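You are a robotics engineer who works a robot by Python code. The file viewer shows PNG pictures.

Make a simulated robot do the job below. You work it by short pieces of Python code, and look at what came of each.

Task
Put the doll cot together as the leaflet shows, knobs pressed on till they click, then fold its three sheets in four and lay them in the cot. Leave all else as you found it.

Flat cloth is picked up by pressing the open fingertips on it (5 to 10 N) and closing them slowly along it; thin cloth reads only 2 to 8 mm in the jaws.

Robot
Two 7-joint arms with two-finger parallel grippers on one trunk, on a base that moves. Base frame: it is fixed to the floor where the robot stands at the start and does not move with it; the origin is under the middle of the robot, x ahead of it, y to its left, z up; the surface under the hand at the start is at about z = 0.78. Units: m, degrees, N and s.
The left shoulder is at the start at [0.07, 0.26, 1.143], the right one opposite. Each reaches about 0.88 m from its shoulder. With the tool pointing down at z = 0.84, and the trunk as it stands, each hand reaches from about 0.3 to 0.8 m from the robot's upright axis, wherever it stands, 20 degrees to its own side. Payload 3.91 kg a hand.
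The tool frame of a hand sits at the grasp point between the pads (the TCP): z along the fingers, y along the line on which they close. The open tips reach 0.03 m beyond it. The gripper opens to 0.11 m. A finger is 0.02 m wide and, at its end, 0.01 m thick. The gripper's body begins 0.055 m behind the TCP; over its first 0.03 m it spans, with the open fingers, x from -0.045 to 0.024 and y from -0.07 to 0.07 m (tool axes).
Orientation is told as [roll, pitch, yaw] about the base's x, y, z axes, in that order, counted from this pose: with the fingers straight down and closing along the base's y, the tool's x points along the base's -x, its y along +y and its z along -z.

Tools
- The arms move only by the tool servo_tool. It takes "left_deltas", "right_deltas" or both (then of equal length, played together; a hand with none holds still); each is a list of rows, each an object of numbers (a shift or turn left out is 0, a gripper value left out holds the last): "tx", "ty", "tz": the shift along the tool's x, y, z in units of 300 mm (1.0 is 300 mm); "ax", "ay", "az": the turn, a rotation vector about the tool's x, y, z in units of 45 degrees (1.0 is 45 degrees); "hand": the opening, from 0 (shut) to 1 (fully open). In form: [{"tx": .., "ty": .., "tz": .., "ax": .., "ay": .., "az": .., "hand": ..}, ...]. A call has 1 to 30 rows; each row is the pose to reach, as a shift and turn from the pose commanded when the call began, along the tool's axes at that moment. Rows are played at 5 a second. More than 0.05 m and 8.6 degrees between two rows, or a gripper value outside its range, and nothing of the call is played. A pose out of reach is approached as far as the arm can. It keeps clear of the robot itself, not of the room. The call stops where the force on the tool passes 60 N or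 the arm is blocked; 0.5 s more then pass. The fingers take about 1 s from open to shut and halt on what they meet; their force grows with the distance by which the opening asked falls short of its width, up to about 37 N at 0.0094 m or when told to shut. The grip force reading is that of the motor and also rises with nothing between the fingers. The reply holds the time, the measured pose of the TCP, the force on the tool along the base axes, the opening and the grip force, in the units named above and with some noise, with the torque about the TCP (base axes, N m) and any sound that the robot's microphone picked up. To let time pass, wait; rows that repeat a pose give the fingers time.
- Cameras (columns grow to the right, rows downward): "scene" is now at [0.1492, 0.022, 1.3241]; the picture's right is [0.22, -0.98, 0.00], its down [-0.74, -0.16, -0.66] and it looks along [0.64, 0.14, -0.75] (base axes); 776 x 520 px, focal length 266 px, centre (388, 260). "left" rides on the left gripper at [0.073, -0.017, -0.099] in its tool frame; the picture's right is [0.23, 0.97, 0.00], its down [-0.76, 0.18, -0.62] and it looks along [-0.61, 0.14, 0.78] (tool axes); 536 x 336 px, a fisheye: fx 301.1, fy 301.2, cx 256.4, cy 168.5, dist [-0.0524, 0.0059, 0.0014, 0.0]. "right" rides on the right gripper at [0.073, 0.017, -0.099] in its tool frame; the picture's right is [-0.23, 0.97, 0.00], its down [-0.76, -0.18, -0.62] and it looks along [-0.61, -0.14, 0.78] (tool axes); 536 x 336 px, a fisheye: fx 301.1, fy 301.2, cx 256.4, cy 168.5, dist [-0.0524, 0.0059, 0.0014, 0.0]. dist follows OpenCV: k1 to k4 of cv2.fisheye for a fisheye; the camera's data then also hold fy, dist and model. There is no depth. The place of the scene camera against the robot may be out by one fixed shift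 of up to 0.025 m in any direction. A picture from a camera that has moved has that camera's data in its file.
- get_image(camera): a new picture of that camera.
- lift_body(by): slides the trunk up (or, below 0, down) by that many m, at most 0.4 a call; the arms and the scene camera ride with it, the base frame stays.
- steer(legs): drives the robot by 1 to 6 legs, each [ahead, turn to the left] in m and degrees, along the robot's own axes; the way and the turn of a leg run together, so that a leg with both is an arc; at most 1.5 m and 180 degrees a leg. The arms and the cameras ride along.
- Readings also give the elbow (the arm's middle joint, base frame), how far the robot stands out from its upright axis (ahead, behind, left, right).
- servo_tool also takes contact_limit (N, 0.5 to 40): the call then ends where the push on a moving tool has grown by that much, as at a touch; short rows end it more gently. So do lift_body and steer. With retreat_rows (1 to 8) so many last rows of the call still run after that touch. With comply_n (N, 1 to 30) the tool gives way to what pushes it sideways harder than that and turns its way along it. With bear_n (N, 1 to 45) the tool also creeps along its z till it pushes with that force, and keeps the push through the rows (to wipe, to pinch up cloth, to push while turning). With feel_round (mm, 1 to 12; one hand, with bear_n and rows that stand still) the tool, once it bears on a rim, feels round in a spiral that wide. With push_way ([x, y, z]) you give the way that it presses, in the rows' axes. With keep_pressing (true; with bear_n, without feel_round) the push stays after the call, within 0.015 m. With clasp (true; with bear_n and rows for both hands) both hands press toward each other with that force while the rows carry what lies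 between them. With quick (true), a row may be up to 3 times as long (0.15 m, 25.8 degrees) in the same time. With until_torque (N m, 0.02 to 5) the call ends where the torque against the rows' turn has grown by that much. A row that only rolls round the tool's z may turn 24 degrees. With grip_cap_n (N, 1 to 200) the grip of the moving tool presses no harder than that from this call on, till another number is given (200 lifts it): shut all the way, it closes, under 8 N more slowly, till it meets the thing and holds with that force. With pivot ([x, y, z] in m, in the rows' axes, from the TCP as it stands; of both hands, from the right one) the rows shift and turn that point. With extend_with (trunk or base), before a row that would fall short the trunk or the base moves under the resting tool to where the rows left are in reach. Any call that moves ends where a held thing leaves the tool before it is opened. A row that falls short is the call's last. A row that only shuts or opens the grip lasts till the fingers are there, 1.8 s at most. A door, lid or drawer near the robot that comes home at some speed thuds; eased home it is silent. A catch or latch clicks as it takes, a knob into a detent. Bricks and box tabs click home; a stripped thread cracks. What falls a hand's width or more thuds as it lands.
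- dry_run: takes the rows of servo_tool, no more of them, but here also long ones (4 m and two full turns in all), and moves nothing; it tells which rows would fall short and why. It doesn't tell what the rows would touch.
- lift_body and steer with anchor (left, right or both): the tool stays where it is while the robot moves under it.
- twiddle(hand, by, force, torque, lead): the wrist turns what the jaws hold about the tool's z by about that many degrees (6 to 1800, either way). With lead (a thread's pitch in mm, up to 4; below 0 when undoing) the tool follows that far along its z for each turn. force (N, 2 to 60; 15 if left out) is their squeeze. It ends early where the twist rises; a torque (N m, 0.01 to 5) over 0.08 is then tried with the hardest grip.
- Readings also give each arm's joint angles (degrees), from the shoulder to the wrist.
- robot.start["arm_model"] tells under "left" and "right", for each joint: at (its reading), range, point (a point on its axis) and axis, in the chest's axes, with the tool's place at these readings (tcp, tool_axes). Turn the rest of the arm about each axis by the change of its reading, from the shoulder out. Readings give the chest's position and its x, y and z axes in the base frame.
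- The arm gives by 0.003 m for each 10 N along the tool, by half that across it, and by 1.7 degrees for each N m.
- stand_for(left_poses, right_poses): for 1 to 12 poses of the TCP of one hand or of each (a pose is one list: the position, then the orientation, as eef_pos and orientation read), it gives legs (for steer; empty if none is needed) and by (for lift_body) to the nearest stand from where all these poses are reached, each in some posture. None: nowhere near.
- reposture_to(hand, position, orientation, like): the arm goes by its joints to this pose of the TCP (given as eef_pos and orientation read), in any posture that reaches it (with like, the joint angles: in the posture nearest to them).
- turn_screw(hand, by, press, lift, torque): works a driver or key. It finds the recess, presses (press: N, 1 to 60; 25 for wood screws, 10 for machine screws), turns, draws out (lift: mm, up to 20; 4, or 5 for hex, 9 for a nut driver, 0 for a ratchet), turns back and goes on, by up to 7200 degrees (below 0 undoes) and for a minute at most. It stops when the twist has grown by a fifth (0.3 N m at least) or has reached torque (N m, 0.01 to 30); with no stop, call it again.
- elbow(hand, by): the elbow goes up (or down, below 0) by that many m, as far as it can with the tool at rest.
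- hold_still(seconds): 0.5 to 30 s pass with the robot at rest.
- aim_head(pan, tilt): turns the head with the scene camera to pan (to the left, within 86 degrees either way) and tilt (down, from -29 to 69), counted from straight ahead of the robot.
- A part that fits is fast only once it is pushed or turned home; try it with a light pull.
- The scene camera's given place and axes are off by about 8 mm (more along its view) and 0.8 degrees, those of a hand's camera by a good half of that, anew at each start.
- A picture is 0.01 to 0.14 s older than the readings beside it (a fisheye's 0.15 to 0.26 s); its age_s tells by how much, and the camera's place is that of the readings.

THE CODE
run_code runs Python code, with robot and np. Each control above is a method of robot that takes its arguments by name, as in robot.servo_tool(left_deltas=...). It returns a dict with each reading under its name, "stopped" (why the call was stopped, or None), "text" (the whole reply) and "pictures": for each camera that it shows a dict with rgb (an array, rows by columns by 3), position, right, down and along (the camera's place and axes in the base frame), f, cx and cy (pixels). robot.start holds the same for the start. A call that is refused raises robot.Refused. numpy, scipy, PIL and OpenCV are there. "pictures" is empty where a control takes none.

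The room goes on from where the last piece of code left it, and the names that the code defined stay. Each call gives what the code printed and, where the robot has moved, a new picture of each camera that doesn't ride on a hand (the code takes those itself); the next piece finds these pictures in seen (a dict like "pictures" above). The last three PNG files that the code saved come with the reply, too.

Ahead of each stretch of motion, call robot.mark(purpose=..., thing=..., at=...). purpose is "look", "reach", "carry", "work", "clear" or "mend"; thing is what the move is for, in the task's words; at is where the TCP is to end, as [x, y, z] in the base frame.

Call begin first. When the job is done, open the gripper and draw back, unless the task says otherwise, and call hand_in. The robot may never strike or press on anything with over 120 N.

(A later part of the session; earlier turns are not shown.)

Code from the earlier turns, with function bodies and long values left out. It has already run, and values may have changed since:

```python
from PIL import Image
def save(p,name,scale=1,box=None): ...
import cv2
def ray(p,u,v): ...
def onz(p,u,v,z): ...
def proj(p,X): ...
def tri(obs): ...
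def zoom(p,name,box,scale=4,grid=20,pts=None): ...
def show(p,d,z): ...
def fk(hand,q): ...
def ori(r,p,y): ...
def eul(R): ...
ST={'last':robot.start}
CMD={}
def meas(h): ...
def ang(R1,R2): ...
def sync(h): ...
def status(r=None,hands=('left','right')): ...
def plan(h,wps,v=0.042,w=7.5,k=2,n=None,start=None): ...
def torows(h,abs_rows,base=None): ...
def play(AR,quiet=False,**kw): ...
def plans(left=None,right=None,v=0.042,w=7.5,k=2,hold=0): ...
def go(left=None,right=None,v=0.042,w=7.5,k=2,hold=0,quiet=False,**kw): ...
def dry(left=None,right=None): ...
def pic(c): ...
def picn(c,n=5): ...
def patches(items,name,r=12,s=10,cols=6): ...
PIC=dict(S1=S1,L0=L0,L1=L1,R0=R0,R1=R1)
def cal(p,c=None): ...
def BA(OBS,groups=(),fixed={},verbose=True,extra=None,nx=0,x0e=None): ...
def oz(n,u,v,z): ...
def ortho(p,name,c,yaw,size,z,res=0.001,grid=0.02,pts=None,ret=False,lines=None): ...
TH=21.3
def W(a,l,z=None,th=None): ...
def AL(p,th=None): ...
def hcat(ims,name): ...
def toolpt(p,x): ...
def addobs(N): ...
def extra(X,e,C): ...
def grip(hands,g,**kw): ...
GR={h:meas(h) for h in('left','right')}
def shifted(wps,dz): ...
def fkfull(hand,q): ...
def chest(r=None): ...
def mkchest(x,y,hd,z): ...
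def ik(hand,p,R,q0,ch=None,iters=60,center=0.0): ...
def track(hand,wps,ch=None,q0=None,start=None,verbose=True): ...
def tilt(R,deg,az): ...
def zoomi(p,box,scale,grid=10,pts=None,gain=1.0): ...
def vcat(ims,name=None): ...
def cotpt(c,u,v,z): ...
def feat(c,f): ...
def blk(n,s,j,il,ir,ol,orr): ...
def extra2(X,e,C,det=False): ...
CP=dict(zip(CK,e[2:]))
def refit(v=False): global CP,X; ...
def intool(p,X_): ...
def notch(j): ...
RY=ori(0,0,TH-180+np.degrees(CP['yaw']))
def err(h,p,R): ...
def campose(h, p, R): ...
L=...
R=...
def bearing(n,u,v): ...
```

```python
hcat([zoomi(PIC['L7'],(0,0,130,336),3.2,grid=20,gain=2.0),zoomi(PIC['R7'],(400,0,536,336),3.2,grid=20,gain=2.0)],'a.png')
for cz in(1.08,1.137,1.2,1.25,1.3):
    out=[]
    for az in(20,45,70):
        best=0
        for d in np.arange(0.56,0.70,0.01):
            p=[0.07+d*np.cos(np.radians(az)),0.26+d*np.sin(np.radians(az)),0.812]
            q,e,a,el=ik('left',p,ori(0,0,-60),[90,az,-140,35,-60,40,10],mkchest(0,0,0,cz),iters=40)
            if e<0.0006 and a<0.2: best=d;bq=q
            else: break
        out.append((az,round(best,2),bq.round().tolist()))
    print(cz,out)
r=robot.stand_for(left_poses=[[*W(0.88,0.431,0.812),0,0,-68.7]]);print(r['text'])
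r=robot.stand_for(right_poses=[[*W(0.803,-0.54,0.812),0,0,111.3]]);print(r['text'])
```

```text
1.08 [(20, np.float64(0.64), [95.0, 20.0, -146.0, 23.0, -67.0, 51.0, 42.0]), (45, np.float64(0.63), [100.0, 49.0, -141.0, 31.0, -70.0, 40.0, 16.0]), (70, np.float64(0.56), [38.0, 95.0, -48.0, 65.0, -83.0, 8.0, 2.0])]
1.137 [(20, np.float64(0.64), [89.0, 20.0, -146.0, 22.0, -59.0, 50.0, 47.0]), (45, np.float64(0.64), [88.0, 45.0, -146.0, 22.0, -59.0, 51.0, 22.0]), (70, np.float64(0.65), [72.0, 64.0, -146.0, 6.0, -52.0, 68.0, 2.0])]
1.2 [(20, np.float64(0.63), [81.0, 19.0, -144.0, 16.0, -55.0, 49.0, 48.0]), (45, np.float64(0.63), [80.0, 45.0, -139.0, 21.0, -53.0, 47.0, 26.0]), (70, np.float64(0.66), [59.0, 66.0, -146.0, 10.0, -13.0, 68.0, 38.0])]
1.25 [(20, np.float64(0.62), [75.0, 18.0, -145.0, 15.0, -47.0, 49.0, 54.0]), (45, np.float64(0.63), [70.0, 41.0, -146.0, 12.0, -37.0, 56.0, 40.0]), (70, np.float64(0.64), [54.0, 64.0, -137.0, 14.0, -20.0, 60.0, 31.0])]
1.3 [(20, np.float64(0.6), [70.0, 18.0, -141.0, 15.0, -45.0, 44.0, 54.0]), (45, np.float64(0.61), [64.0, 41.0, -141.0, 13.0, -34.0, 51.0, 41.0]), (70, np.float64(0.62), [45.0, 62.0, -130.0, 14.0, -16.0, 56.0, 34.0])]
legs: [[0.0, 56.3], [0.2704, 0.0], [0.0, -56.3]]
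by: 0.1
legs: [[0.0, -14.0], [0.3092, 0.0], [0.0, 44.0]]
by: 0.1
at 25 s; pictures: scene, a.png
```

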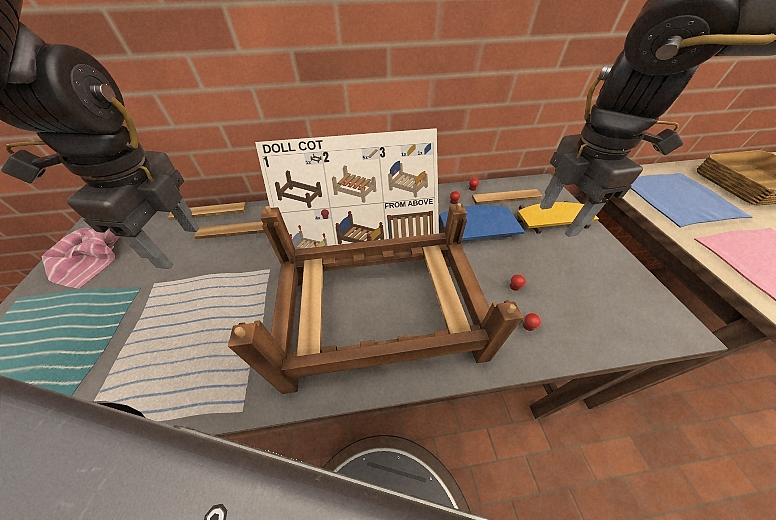

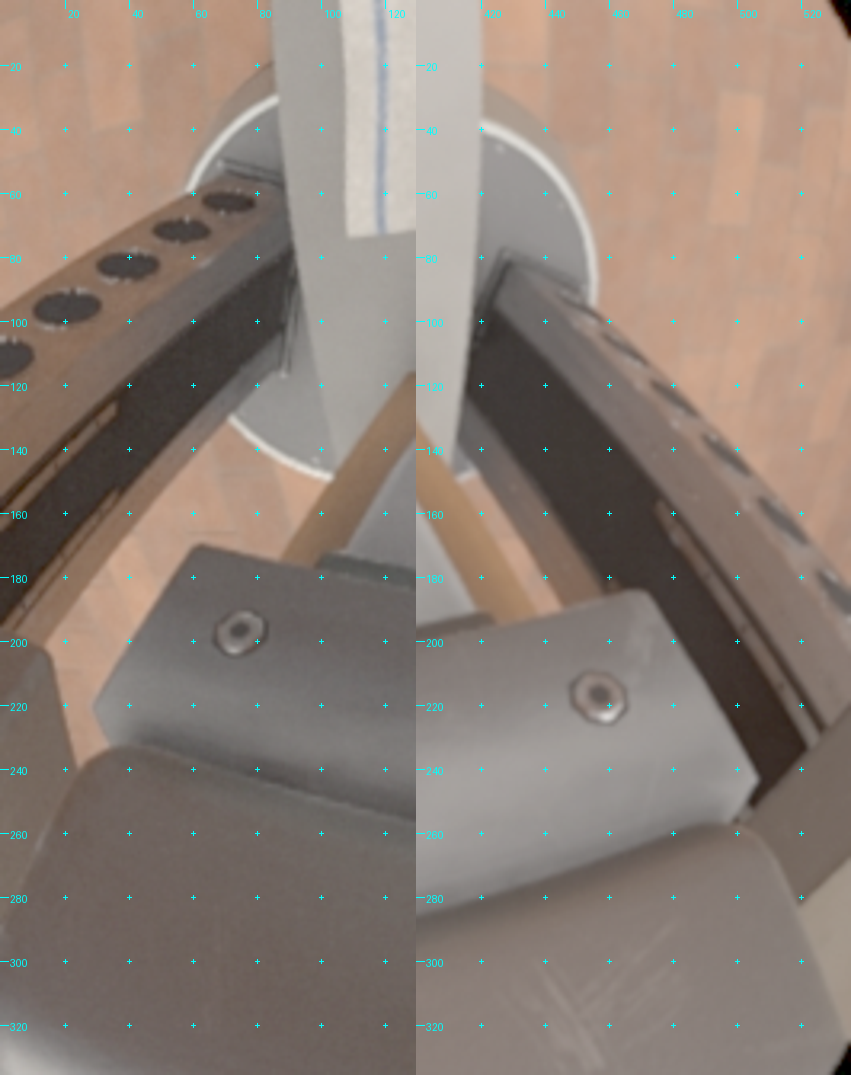

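```python
sync('left')
RL=ori(0,0,-69.4);gL=W(0.7747,0.321)
L=[([*W(0.60,0.31),0.97],tilt(RL,3,40)),([*W(0.772,0.321),0.865],RL,0.6)]
dry(left=L+[([*gL,0.811],)])
robot.mark(purpose='reach',thing='slat',at=[*gL,0.811])
go(left=L)
PIC['L8']=picn('left',3);PIC['S8']=picn('scene',3)
i1=ortho(PIC['L8'],None,W(0.80,0.30),TH,(0.24,0.28),0.7895,res=0.0005);i2=ortho(PIC['S8'],None,W(0.80,0.36),TH,(0.24,0.4),0.7895,res=0.0005)
hcat([i1,i2],'b.png')
```

```text
13 rows: every row is in reach
t 27.3 stopped: None base [-0.0014, -0.0039, 0.0] chest z 1.1359
  left [0.6011, 0.5803, 0.8642] [-0.1, 0.0, -69.0] F [-0.1, 0.0, 0.1] T [0.01, -0.02, 0.0] w 0.0659 gf 0.1 q [100.4, 39.1, -135.4, 40.4, -69.1, 34.3, 25.5] el [0.376, 0.482, 1.1699]
  >> left joints allow a turn about the tool's z of: [200.0, -170.0]
at 27 s; pictures: scene, b.png
```

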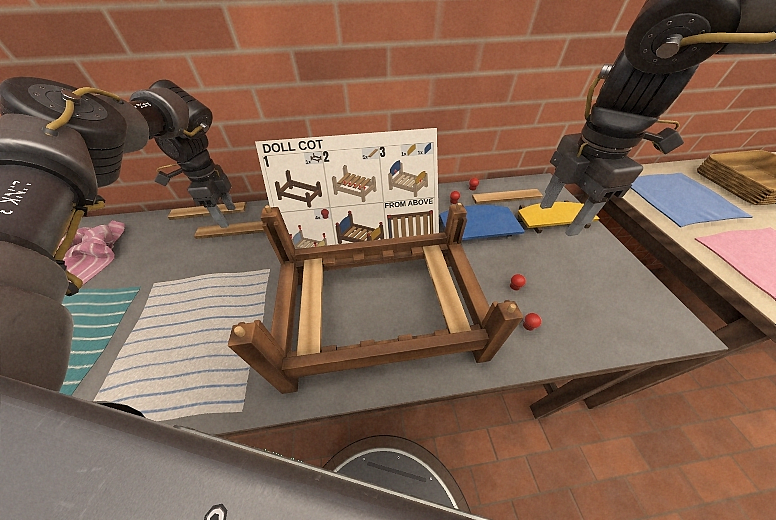

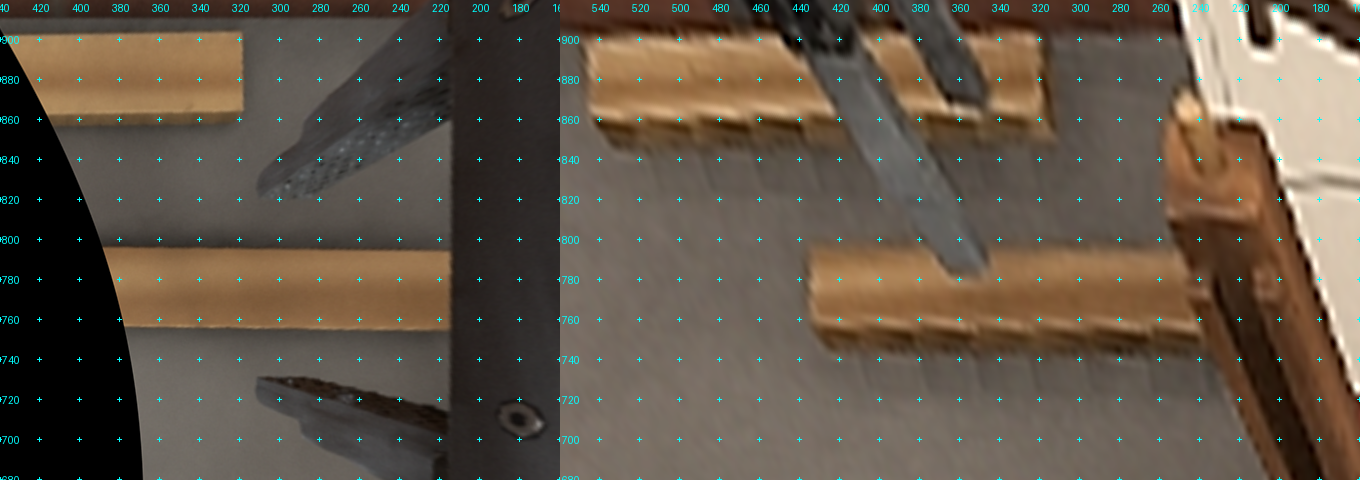

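```python
sync('left');gL=W(0.776,0.3212)
go(left=[([*gL,0.835],RL),([*gL,0.8115],RL)],v=0.03,k=1.5);err('left',[*gL,0.8115],RL)
PIC['L9']=picn('left',3);PIC['S9']=picn('scene',3)
i1=ortho(PIC['L9'],None,W(0.80,0.30),TH,(0.24,0.24),0.7895,res=0.0005);i2=ortho(PIC['S9'],None,W(0.80,0.36),TH,(0.24,0.4),0.7895,res=0.0005)
hcat([i1,i2],'b.png')
def wallview(p,a0,lc,zc,size=(0.5,0.9),res=0.0015):
    p=cal(p);H,W_=int(size[0]/res),int(size[1]/res)
    Z=zc+(H/2-np.arange(H))*res;Lc=lc+(W_/2-np.arange(W_))*res
    XY=W(a0,0)[None,:]+Lc[:,None]*W(0,1)[None,:]
    Xw=np.concatenate([np.broadcast_to(XY,(H,W_,2)),np.broadcast_to(Z[:,None,None],(H,W_,1))],2)
    return sample(p,Xw)
def sample(p,Xw):
    p=cal(p);Xw=Xw-p['position'];x,y,zz=Xw@p['right'],Xw@p['down'],Xw@p['along']
    if p.get('model')=='fisheye':
        r=np.hypot(x,y)+1e-12;t=np.arctan2(r,zz);k=p['dist'];td=t*(1+k[0]*t**2+k[1]*t**4+k[2]*t**6);u=p['cx']+p['f']*td*x/r;v=p['cy']+p['fy']*td*y/r
    else:
        zz=np.maximum(zz,1e-3);u=p['cx']+p['f']*x/zz;v=p['cy']+p['f']*y/zz
    return cv2.remap(np.array(p['rgb']).astype(np.uint8),u.astype(np.float32),v.astype(np.float32),cv2.INTER_CUBIC)
ims=[]
for a0 in(0.94,0.98,1.02):
    ims.append(vcat([Image.fromarray(wallview(PIC[n],a0,0.3,0.75,(0.5,0.7))) for n in('S1','L1','L9')]))
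hcat(ims,'a.png')
```

```text
t 28.5 stopped: None base [-0.0014, -0.0039, 0.0] chest z 1.1359
  left [0.6069, 0.5807, 0.8108] [-0.1, 0.0, -69.5] F [-0.1, -0.2, -0.1] T [0.03, -0.01, 0.0] w 0.0659 gf 0.1 q [92.5, 36.4, -135.8, 33.7, -63.5, 36.9, 25.9] el [0.388, 0.467, 1.128]
  >> left joints allow a turn about the tool's z of: [210.0, -160.0]
left err a,l,z mm [ 0.4 -0.6 -0.7] rot [-0.04  0.09 -0.1 ]
at 29 s; pictures: scene, b.png, a.png
```

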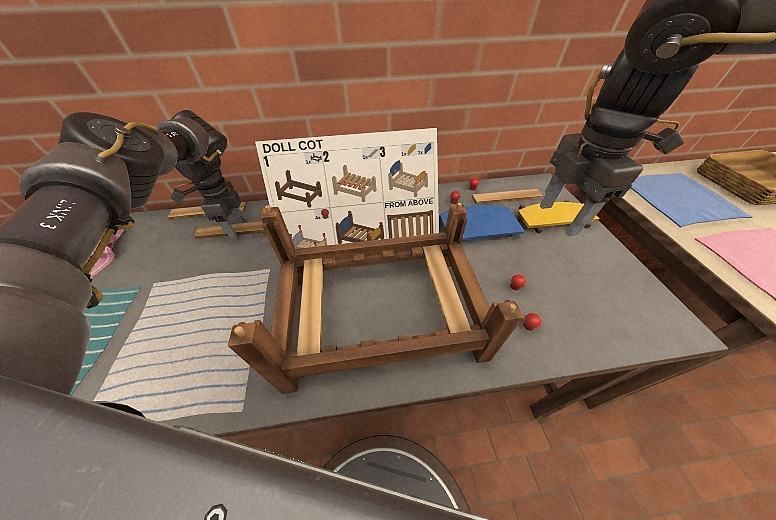

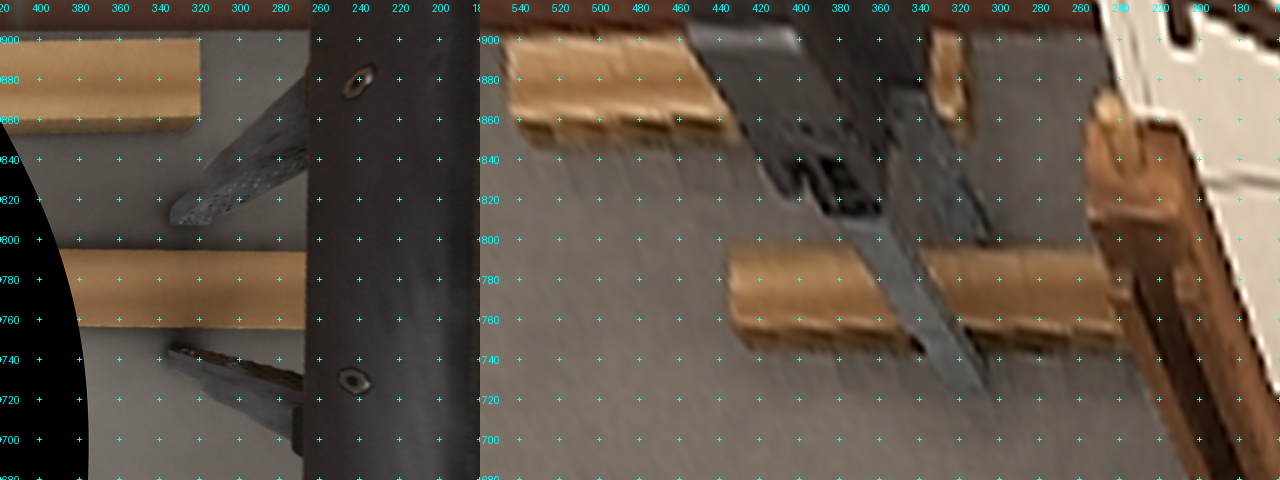

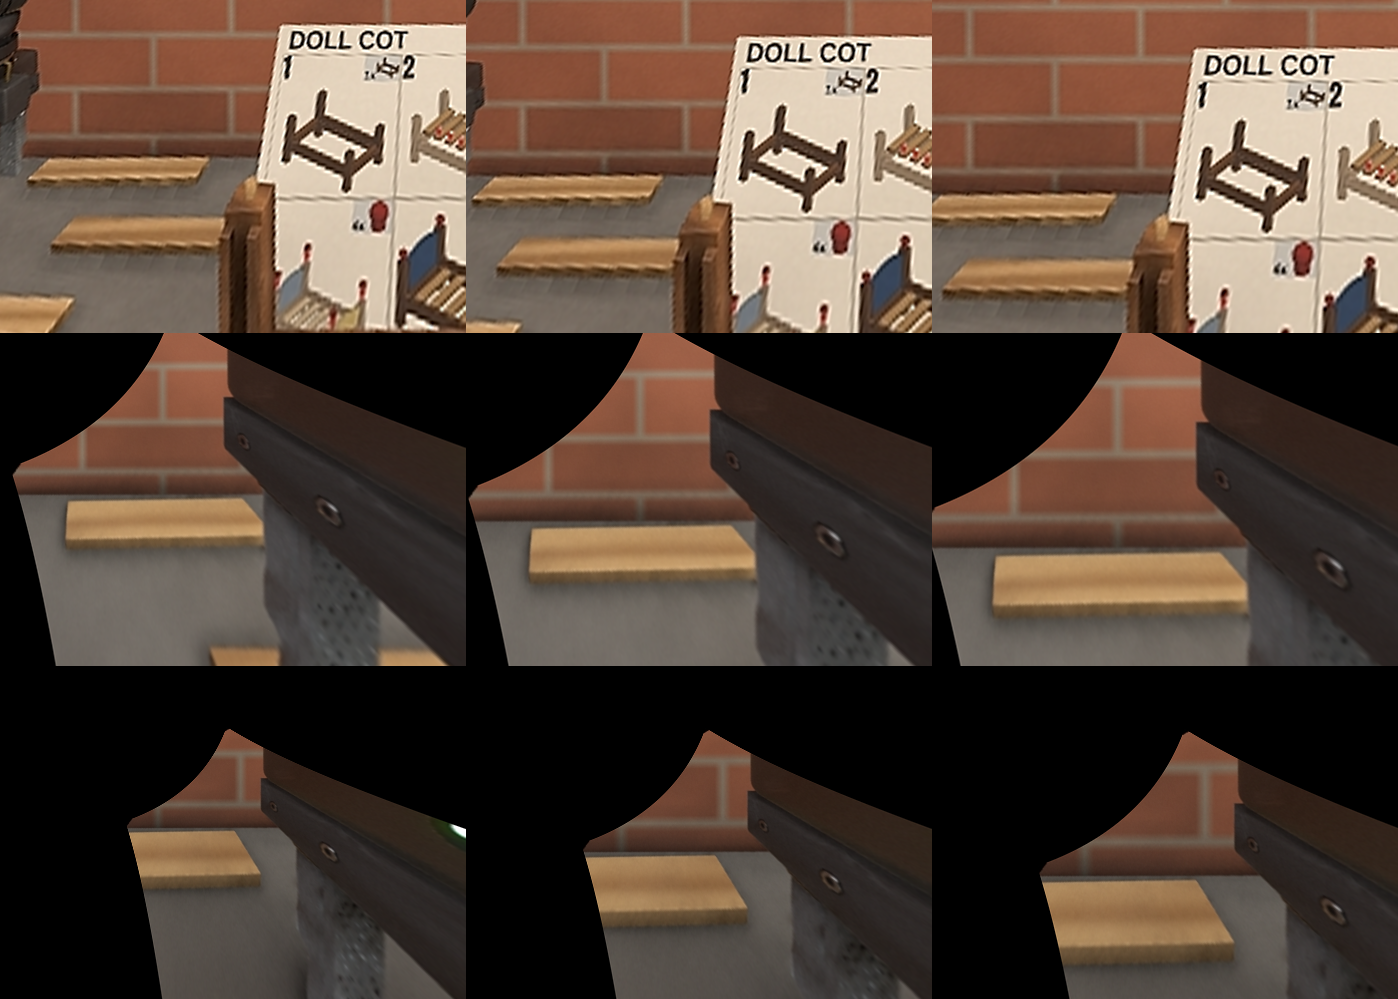

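```python
for a0 in np.arange(0.90,1.01,0.01):
    A=wallview(PIC['S1'],a0,0.47,0.86,(0.14,0.2),0.002).astype(float).mean(2);B=wallview(PIC['L1'],a0,0.47,0.86,(0.14,0.2),0.002).astype(float).mean(2)
    m=(B>20)&(A>20);hp=lambda I:I-cv2.GaussianBlur(I,(0,0),4);m=cv2.erode(m.astype(np.uint8),np.ones((9,9)))>0
    print(round(a0,2),np.corrcoef(hp(A)[m],hp(B)[m])[0,1].round(2),end='; ')
print()
grip(['left'],0.0,grip_cap_n=28);GR['left']=meas('left');sync('left')
L=[([*W(0.772,0.325),0.855],),([*W(0.54,0.31),0.97],tilt(ori(0,0,-100),6,70)),([*W(0.445,0.245),1.068],tilt(ori(0,0,-135),6,80)),([*W(0.431,0.05),1.065],RY),([*notch(2),1.0],RY),([*notch(2),0.923],RY)]
dry(left=L)
```

```text
0.9 0.2; 0.91 0.43; 0.92 0.75; 0.93 0.87; 0.94 0.42; 0.95 0.43; 0.96 0.51; 0.97 0.48; 0.98 0.44; 0.99 0.39; 1.0 0.3; 
t 30.0 stopped: None base [-0.0014, -0.0039, 0.0] chest z 1.1359
  left [0.6067, 0.5807, 0.8112] [-0.2, 0.0, -69.5] F [-0.4, -0.1, 0.4] T [0.05, 0.01, 0.01] w 0.0394 gf 25.1 q [92.5, 36.4, -135.8, 33.7, -63.6, 37.0, 25.8] el [0.388, 0.467, 1.128]
  >> left joints allow a turn about the tool's z of: [210.0, -160.0]
23 rows: every row is in reach
at 30 s; pictures: scene
```

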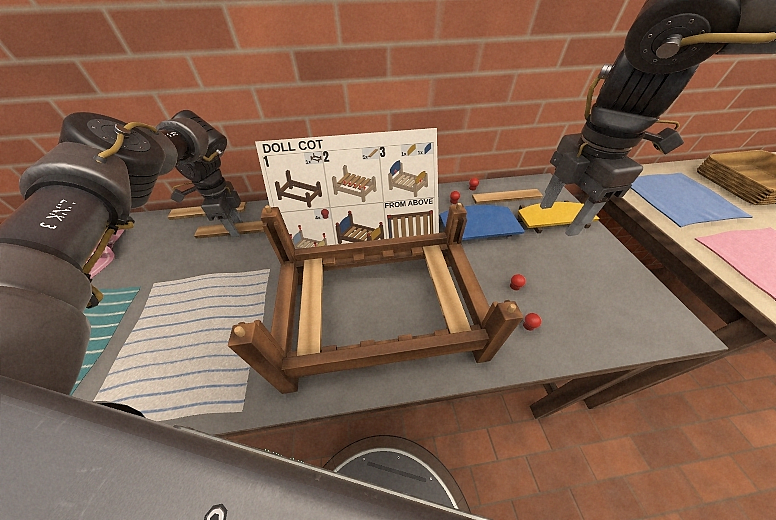

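```python
robot.mark(purpose='carry',thing='slat',at=[*notch(2),0.886])
go(left=L,v=0.04);err('left',[*notch(2),0.923],RY)
def slatcheck(h,n='Sx'):
    PIC[n]=picn('scene',4);p=PIC[n];m=meas(h);dz=GR[h][0][2]-0.7895;z=m[0][2]-dz
    c=[m[0]+m[1]@np.array([sx*.113,sy*.02,dz]) for sx,sy in((-1,-1),(-1,1),(1,1),(1,-1),(-1,-1))]
    i1=ortho(p,None,m[0],TH,(0.28,0.12),z,res=0.0004,lines=[c],grid=0.02)
    bl=[[feat(CP,('b',s,j,io,lr)) for io,lr in(('i',1),('i',-1),('o',-1),('o',1),('i',1))] for s in(-1,1) for j in range(1,5)]
    i2=ortho(p,None,W(CP['ca'],CP['cl']),TH,(0.28,0.42),CP['zb'],res=0.0004,lines=bl,grid=0)
    hcat([i1,i2],'b.png')
slatcheck('left')
```

```text
t 35.2 stopped: None base [-0.0014, -0.0039, 0.0] chest z 1.1362
  left [0.3996, 0.1579, 0.9222] [0.0, 0.0, -159.0] F [0.2, -0.2, -0.8] T [0.03, 0.02, 0.0] w 0.039 gf 25.2 q [120.5, 19.8, -120.8, 131.2, -57.0, 9.5, 37.4] el [0.393, 0.363, 1.308]
  >> left joints allow a turn about the tool's z of: [210.0, -130.0]
left err a,l,z mm [-0.9  0.2 -0.8] rot [ 0.    0.   -0.36]
at 35 s; pictures: scene, b.png
```

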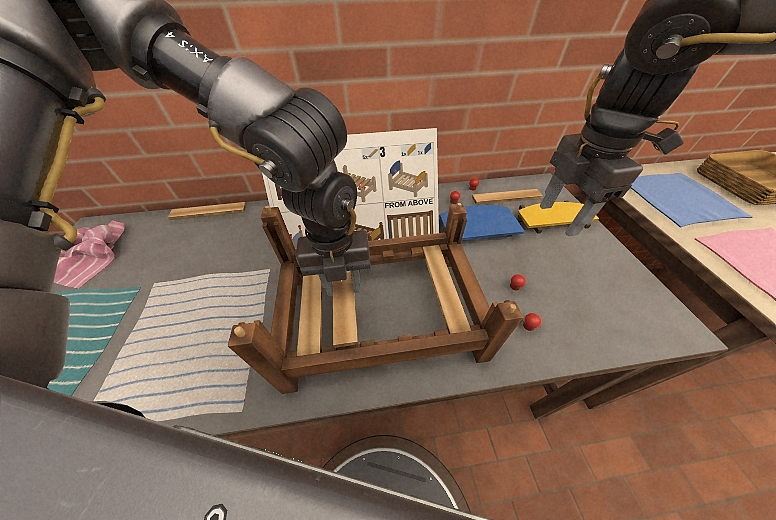

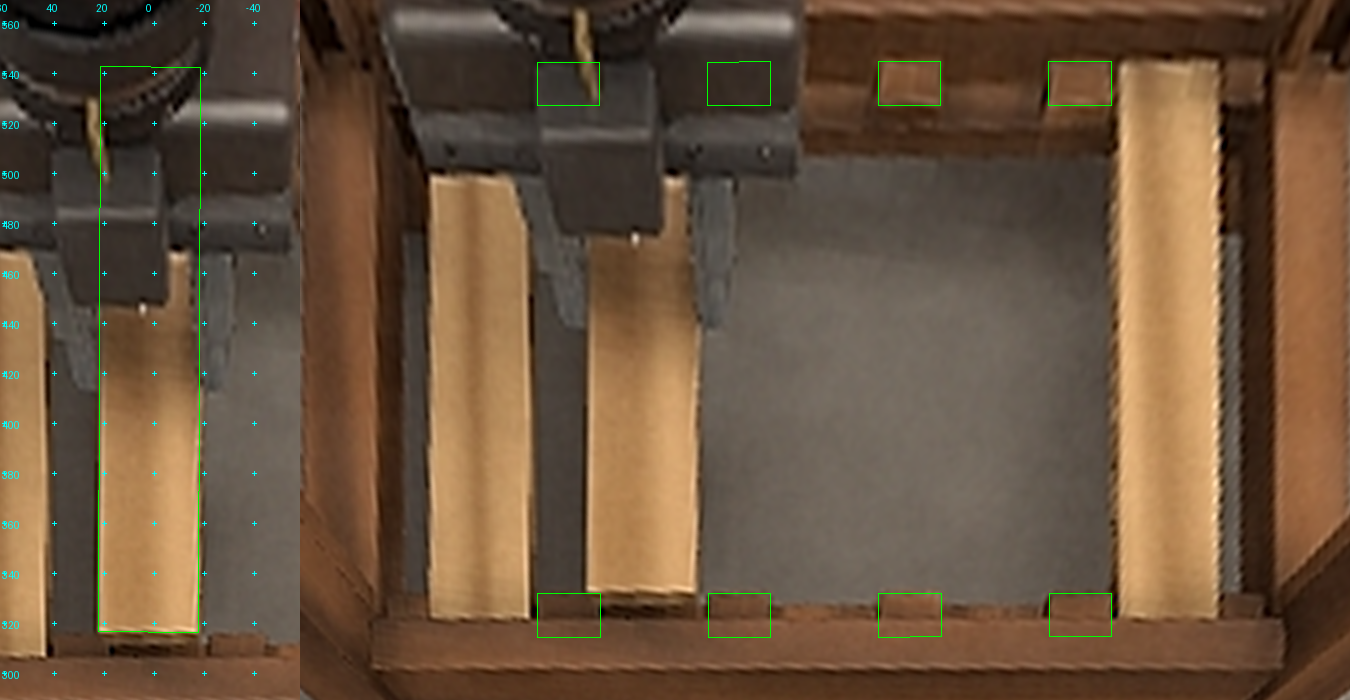

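```python
def seat(js):
    for h in js: sync(h)
    W_={h:[([*notch(j),0.914],RY),([*notch(j),0.8835],RY)] for h,j in js.items()}
    r=go(**W_,v=0.005,k=0,contact_limit=4)
    for h,j in js.items(): err(h,[*notch(j),0.886],RY)
    return all(meas(h)[0][2]<0.8885 for h in js)
ok=seat({'left':2});print(ok)
RT=tilt(RY,45,TH)
if ok:
    sync('left');robot.mark(purpose='clear',thing='slat',at=[*notch(2),1.0]);grip(['left'],0.44,quiet=True)
    L=[([*notch(2),0.94],None,0.45),([*W(0.431,0.02),1.06],RY,0.6),([*W(0.46,0.23),1.07],tilt(RY,10,50)),([*W(0.62,0.36),0.98],tilt(RY,30,TH)),([*W(0.845,0.431),0.86],RT,0.7),([*W(0.866,0.431),0.83],RT)]
    dry(left=L+[([*W(0.868,0.431),0.817],),([*W(0.76,0.40),0.817],)])
```

```text
t 37.6 stopped: stopped in row 8 (left hand): the force on the tool changed by as much as was asked; the commanded pose now lies on the row's line, as far along as the tool got base [-0.0014, -0.0039, 0.0] chest z 1.1364
  left [0.4005, 0.1585, 0.8861] [0.0, 0.0, -158.5] F [0.2, 0.4, 0.6] T [-0.04, 0.17, -0.03] w 0.039 gf 25.0 q [115.8, 18.5, -123.6, 130.1, -55.9, 4.0, 36.9] el [0.408, 0.356, 1.281]
  >> left joints allow a turn about the tool's z of: [210.0, -130.0] | stopped in row 8 (left hand): the force on the tool changed by as much as was asked; the commanded pose now lies on the row's line, as far along as the tool got
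left err a,l,z mm [0.2 0.5 0.1] rot [0.   0.   0.14]
True
27 rows: every row is in reach
at 38 s; pictures: scene
```

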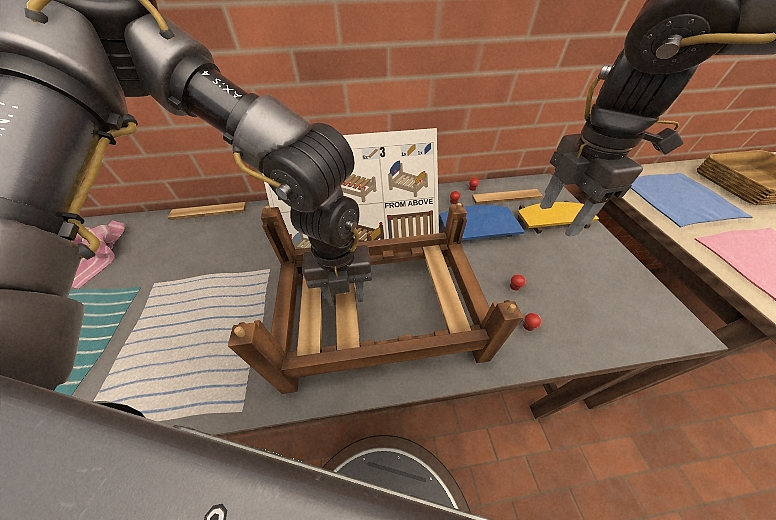

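```python
robot.mark(purpose='reach',thing='slat',at=[*W(0.868,0.431),0.818])
go(left=L);err('left',L[-1][0],RT)
PIC['L10']=picn('left',3);PIC['S10']=picn('scene',3)
save(PIC['L10'],'l.png',2);ortho(PIC['L10'],'b.png',W(0.86,0.43),TH,(0.24,0.34),0.7895,res=0.0005)
```

```text
t 43.6 stopped: None base [-0.0014, -0.0039, 0.0] chest z 1.1368
  left [0.6487, 0.7169, 0.8311] [-0.2, 45.0, -158.9] F [0.4, -1.0, -0.6] T [0.14, -0.02, 0.11] w 0.076 gf 0.1 q [89.7, 62.0, -123.2, 56.4, -19.5, -1.2, -63.4] el [0.271, 0.582, 1.119]
  >> left joints allow a turn about the tool's z of: [120.0, -360.0]
left err a,l,z mm [-1.2  1.3  1.1] rot [ 0.17  0.07 -0.1 ]
at 44 s; pictures: scene, l.png, b.png
```

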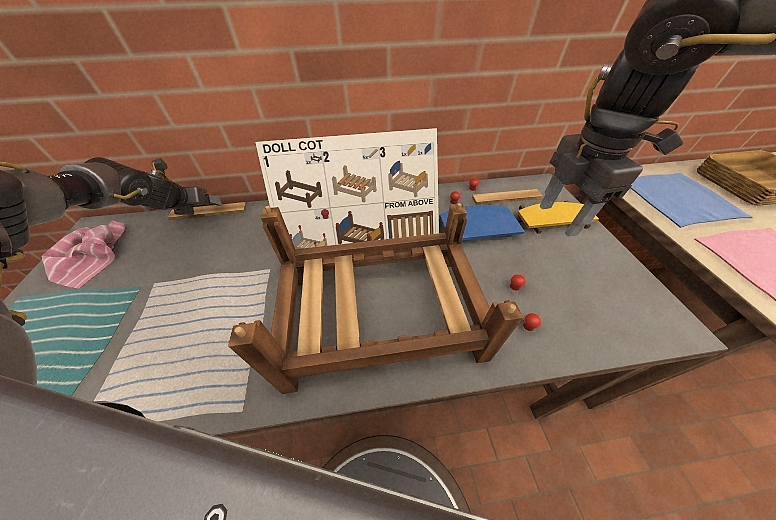

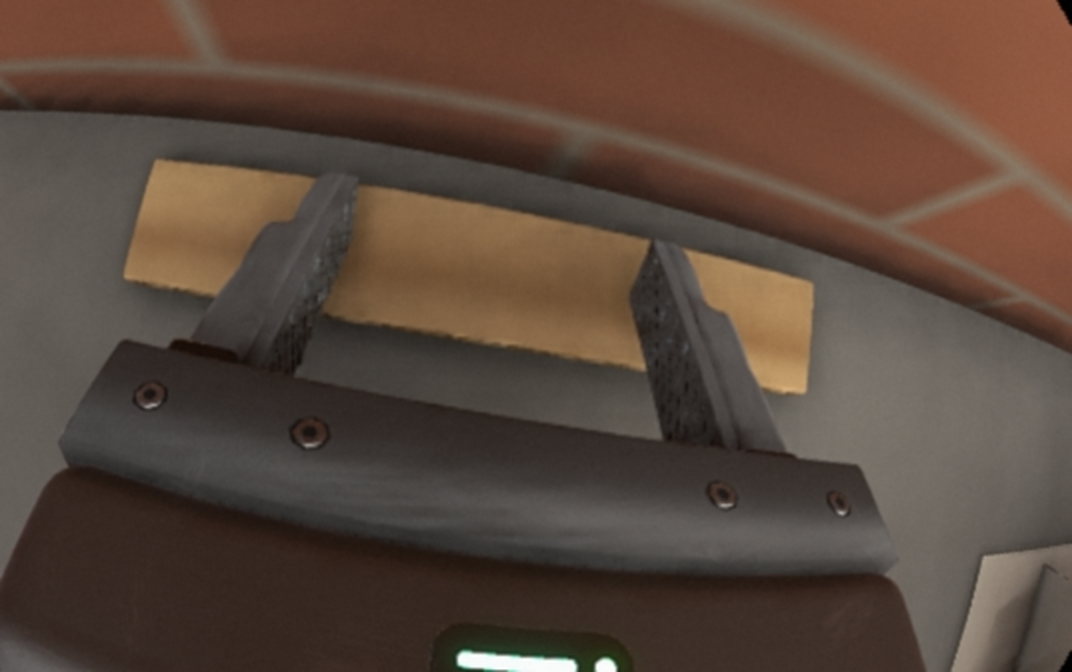

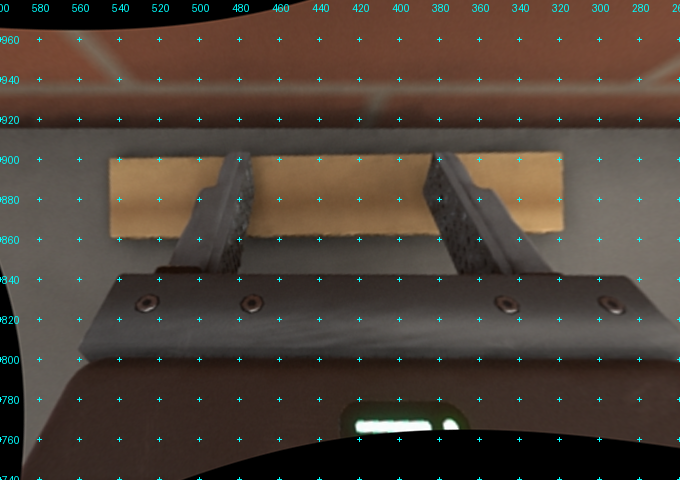

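```python
sync('left')
robot.mark(purpose='work',thing='slat',at=[*W(0.728,0.41),0.817])
go(left=[([*W(0.868,0.431),0.812],RT)],v=0.005,k=0,contact_limit=4)
z=meas('left')[0][2]
if z<0.821:
    pw=(CMD['left'][1].T@np.array([0,0,-1.])).tolist()
    go(left=[([*W(0.728,0.41),z],RT)],v=0.016,k=2,bear_n=6,push_way=pw)
PIC['L10']=picn('left',3)
ortho(PIC['L10'],'b.png',W(0.78,0.43),TH,(0.3,0.34),0.7895,res=0.0005)
```

```text
t 45.0 stopped: stopped in row 4 (left hand): the force on the tool changed by as much as was asked; the commanded pose now lies on the row's line, as far along as the tool got base [-0.0013, -0.0039, 0.0] chest z 1.1367
  left [0.6523, 0.7161, 0.8203] [-0.1, 45.1, -158.8] F [0.6, -1.0, -0.1] T [0.12, 0.02, 0.1] w 0.076 gf 0.1 q [87.4, 60.8, -122.6, 54.4, -18.1, -0.7, -63.0] el [0.276, 0.578, 1.111]
  >> left joints allow a turn about the tool's z of: [120.0, -360.0] | stopped in row 4 (left hand): the force on the tool changed by as much as was asked; the commanded pose now lies on the row's line, as far along as the tool got
t 47.7 stopped: None base [-0.0013, -0.0039, 0.0] chest z 1.1369
  left [0.5318, 0.6463, 0.8081] [0.0, 45.7, -158.8] F [5.0, 1.3, 5.8] T [0.43, -0.15, -0.04] w 0.076 gf 0.7 q [90.2, 80.8, -121.7, 94.3, -17.6, -25.3, -66.3] el [0.157, 0.629, 1.121]
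  >> left joints allow a turn about the tool's z of: [110.0, -240.0]
at 48 s; pictures: scene, b.png
```

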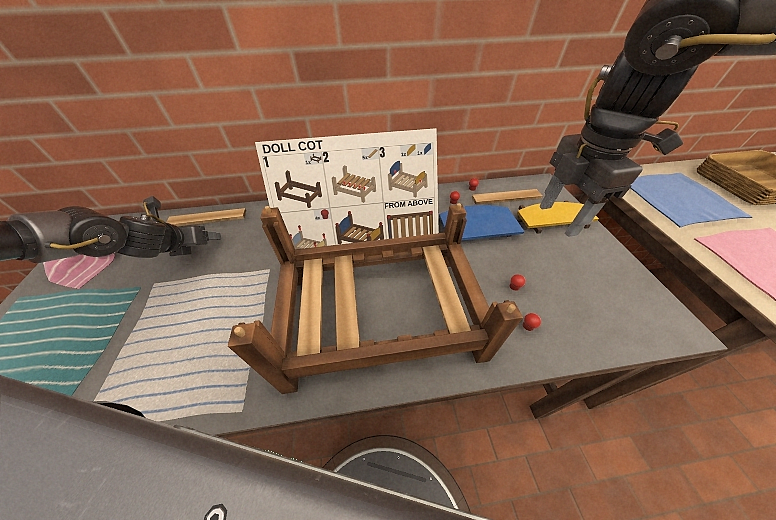

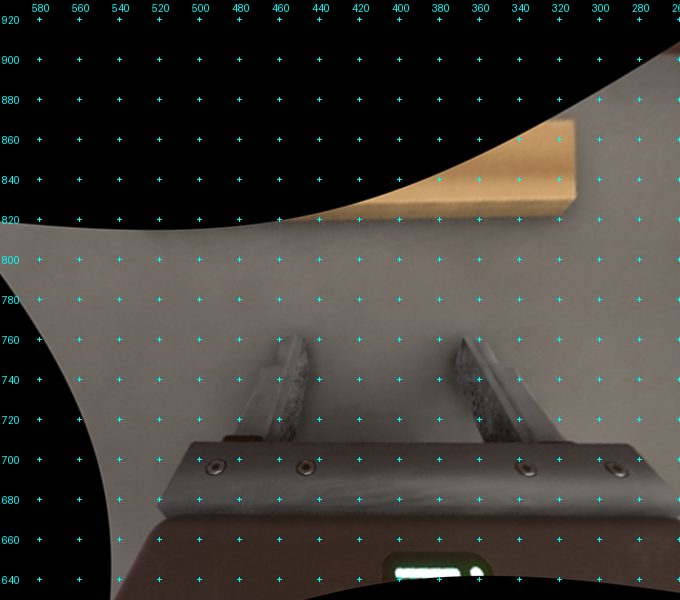

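```python
sync('left');RT=tilt(RY,42,TH)
L=[([*W(0.745,0.412),0.835],RT),([*W(0.8724,0.425),0.84],RT),([*W(0.8724,0.425),0.8115],RT,None,0.02)]
dry(left=L)
robot.mark(purpose='mend',thing='slat',at=[*W(0.8724,0.425),0.8115])
go(left=L,v=0.035,k=1.2);err('left',L[-1][0],RT)
PIC['L10']=picn('left',2)
i1=ortho(PIC['L10'],None,W(0.84,0.43),TH,(0.24,0.34),0.7895,res=0.0005)
f=ST['last']['left_wrist_force']
if abs(f[2])<3:
    sync('left');robot.mark(purpose='work',thing='slat',at=[*W(0.759,0.41),0.8115])
    go(left=[([*W(0.759,0.41),0.8115],RT)],v=0.016,k=2)
PIC['L11']=picn('left',3)
hcat([i1,ortho(PIC['L11'],None,W(0.75,0.41),TH,(0.24,0.34),0.7895,res=0.0005)],'b.png')
```

```text
8 rows: every row is in reach
t 49.7 stopped: None base [-0.0014, -0.0039, 0.0] chest z 1.1369
  left [0.6551, 0.7134, 0.8091] [0.1, 41.8, -158.0] F [1.2, -1.2, 5.1] T [0.39, 0.07, 0.14] w 0.076 gf 0.0 q [83.6, 58.5, -115.9, 49.1, -23.6, 1.8, -65.7] el [0.288, 0.568, 1.099]
  >> left joints allow a turn about the tool's z of: [120.0, -360.0]
left err a,l,z mm [-2.9  1.7 -2.4] rot [-0.1   0.17  0.59]
at 50 s; pictures: scene, b.png
```

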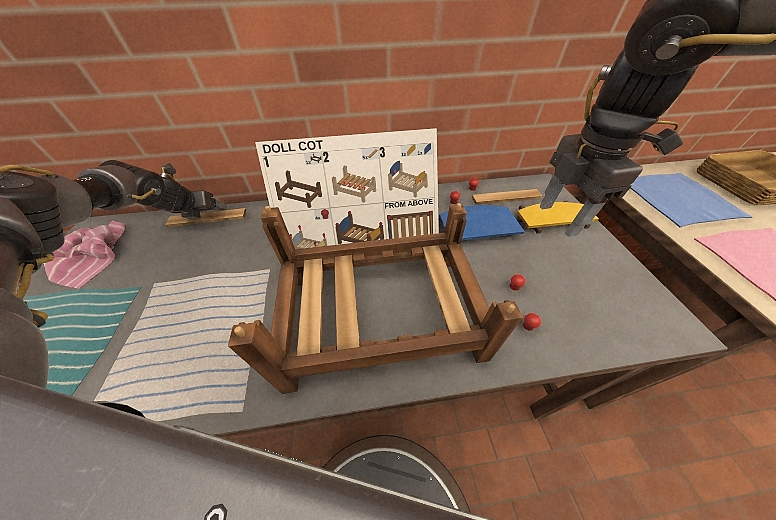

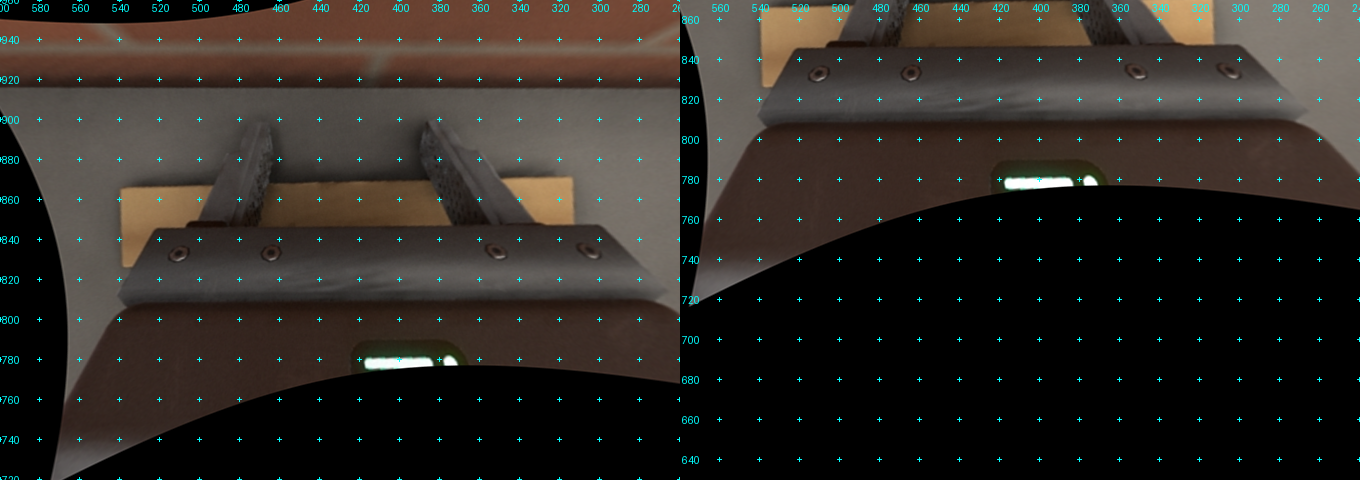

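```python
sync('left');robot.mark(purpose='work',thing='slat',at=[*W(0.759,0.41),0.812])
go(left=[([*W(0.867,0.425),0.8135],RT,None,0.005),([*W(0.759,0.41),0.8135],RT)],v=0.016,k=1.5)
PIC['L11']=picn('left',3);PIC['S11']=picn('scene',3)
hcat([ortho(PIC['L11'],None,W(0.75,0.41),TH,(0.24,0.34),0.7895,res=0.0005),ortho(PIC['S11'],None,W(0.75,0.41),TH,(0.24,0.34),0.7895,res=0.0005)],'b.png')
```

```text
t 52.2 stopped: None base [-0.0014, -0.0039, 0.0] chest z 1.1376
  left [0.5583, 0.658, 0.812] [0.2, 41.5, -159.0] F [0.4, -0.2, 0.4] T [0.13, -0.07, 0.07] w 0.076 gf 0.1 q [90.5, 76.3, -118.4, 86.0, -25.3, -18.3, -64.4] el [0.186, 0.621, 1.124]
  >> left joints allow a turn about the tool's z of: [110.0, -240.0]
at 52 s; pictures: scene, b.png
```

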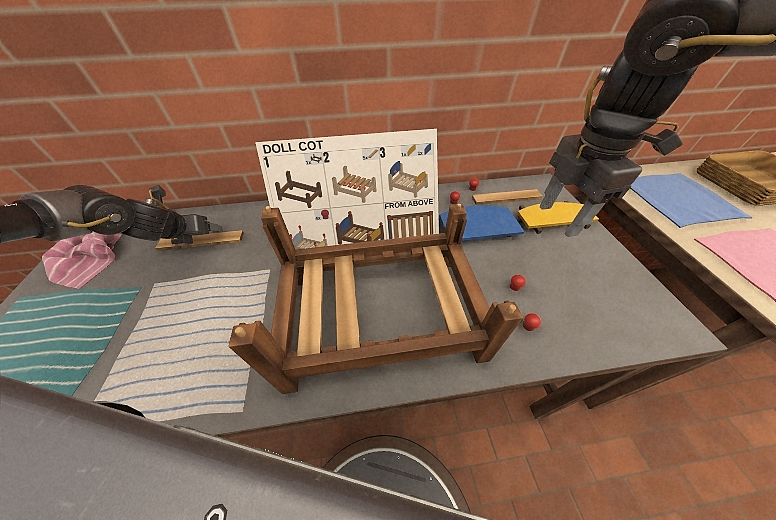

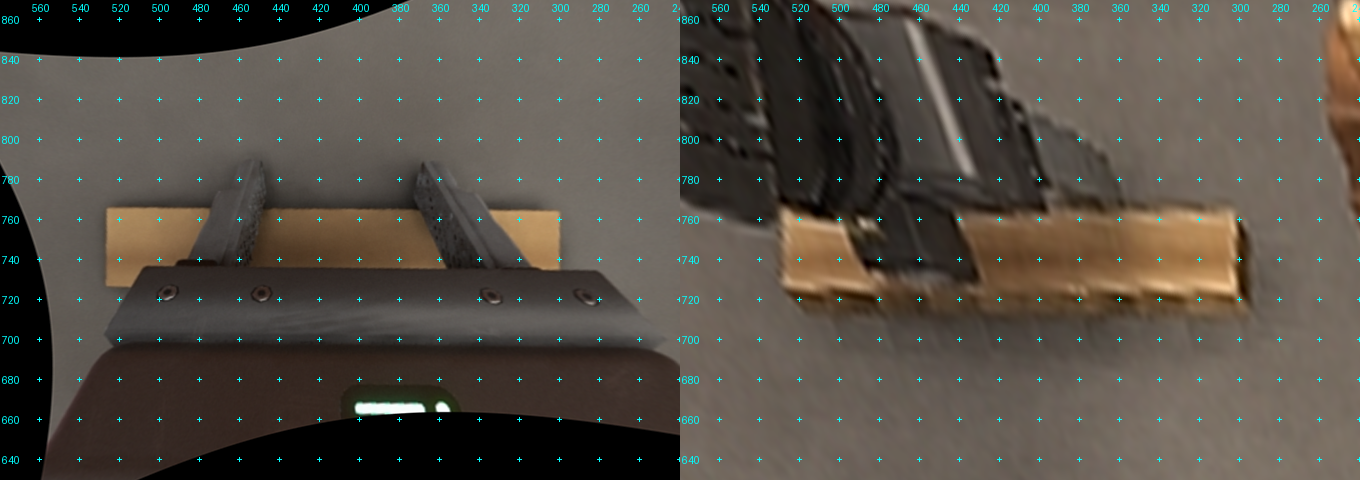

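```python
sync('left');RL=ori(0,0,-69.2);gL=W(0.7452,0.4135)
L=[([*W(0.765,0.41),0.85],RT),([*gL,0.865],RL,0.6),([*gL,0.822],RL)]
dry(left=L)
robot.mark(purpose='reach',thing='slat',at=[*gL,0.8115])
go(left=L,v=0.03,w=8)
sync('left');go(left=[([*gL,0.8115],RL)],v=0.02,k=1);err('left',[*gL,0.8115],RL)
PIC['L11']=picn('left',3);PIC['S11']=picn('scene',3)
hcat([ortho(PIC['L11'],None,W(0.75,0.41),TH,(0.24,0.34),0.7895,res=0.0005),ortho(PIC['S11'],None,W(0.75,0.41),TH,(0.24,0.34),0.7895,res=0.0005)],'b.png')
```

```text
17 rows: every row is in reach
t 56.0 stopped: None base [-0.0014, -0.0039, 0.0] chest z 1.1372
  left [0.5439, 0.6561, 0.8214] [0.1, 0.0, -69.0] F [-0.2, -0.3, 0.2] T [0.05, -0.03, -0.01] w 0.0671 gf 0.2 q [91.0, 48.0, -119.6, 32.3, -74.1, 24.5, 8.6] el [0.344, 0.523, 1.127]
  >> left joints allow a turn about the tool's z of: [200.0, -180.0]
t 56.7 stopped: None base [-0.0014, -0.0039, 0.0] chest z 1.1372
  left [0.5441, 0.6564, 0.8117] [0.1, 0.0, -69.0] F [0.0, -0.1, 0.2] T [0.02, 0.0, -0.01] w 0.0671 gf 0.0 q [89.6, 47.5, -119.7, 31.2, -73.0, 25.1, 8.7] el [0.346, 0.521, 1.12]
  >> left joints allow a turn about the tool's z of: [200.0, -170.0]
left err a,l,z mm [0.2 0.4 0.2] rot [ 0.04 -0.09  0.2 ]
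at 57 s; pictures: scene, b.png
```

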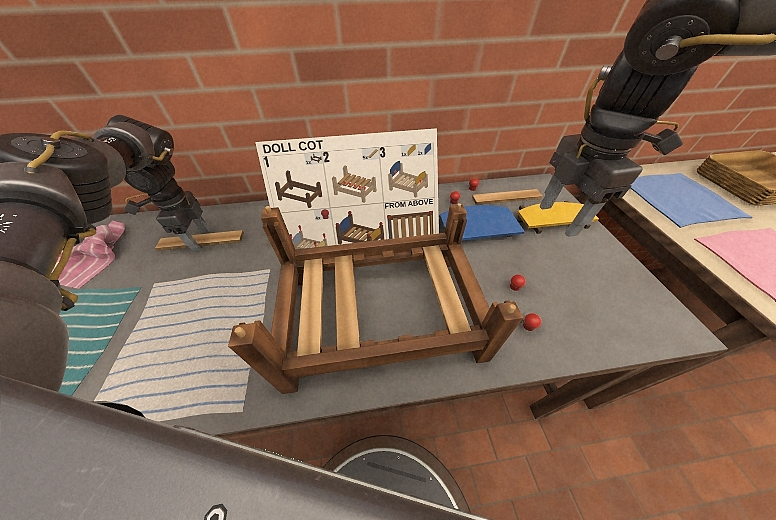

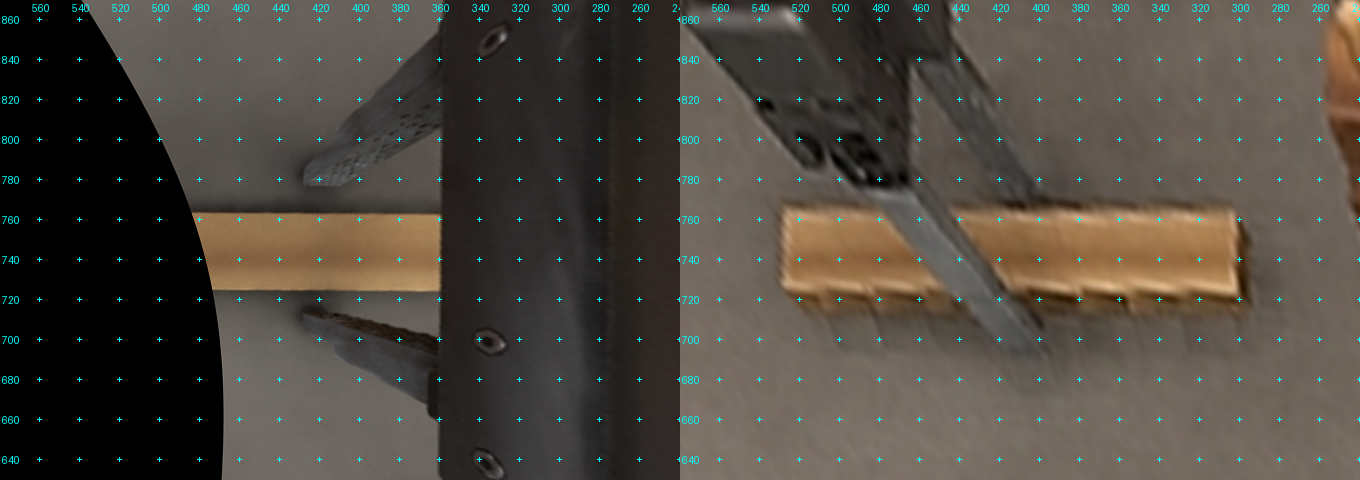

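```python
grip(['left'],0.0,grip_cap_n=28);GR['left']=meas('left');sync('left')
L=[([*W(0.74,0.41),0.855],),([*W(0.53,0.31),0.97],tilt(ori(0,0,-100),6,70)),([*W(0.445,0.245),1.068],tilt(ori(0,0,-135),6,80)),([*W(0.431,0.03),1.062],RY),([*notch(3),0.98],RY),([*notch(3),0.923],RY)]
dry(left=L)
robot.mark(purpose='carry',thing='slat',at=[*notch(3),0.886])
go(left=L,v=0.04);err('left',[*notch(3),0.923],RY)
slatcheck('left')
```

```text
t 58.1 stopped: None base [-0.0014, -0.0039, 0.0] chest z 1.1372
  left [0.5439, 0.6562, 0.8114] [0.0, 0.0, -69.0] F [-0.3, -0.2, 2.1] T [-0.17, 0.0, -0.09] w 0.0394 gf 25.2 q [89.5, 47.3, -119.9, 30.8, -73.0, 25.5, 8.5] el [0.346, 0.52, 1.119]
  >> left joints allow a turn about the tool's z of: [200.0, -170.0]
24 rows: every row is in reach
t 63.7 stopped: None base [-0.0014, -0.0039, 0.0] chest z 1.1365
  left [0.4238, 0.0951, 0.9244] [0.2, -0.1, -158.8] F [-0.3, -0.1, -0.6] T [0.02, -0.03, 0.0] w 0.039 gf 24.9 q [120.0, 10.4, -119.7, 121.3, -54.9, 13.7, 38.6] el [0.404, 0.302, 1.311]
  >> left joints allow a turn about the tool's z of: [210.0, -130.0]
left err a,l,z mm [-1.2  1.2  1.4] rot [-0.22  0.02 -0.16]
at 64 s; pictures: scene, b.png
```

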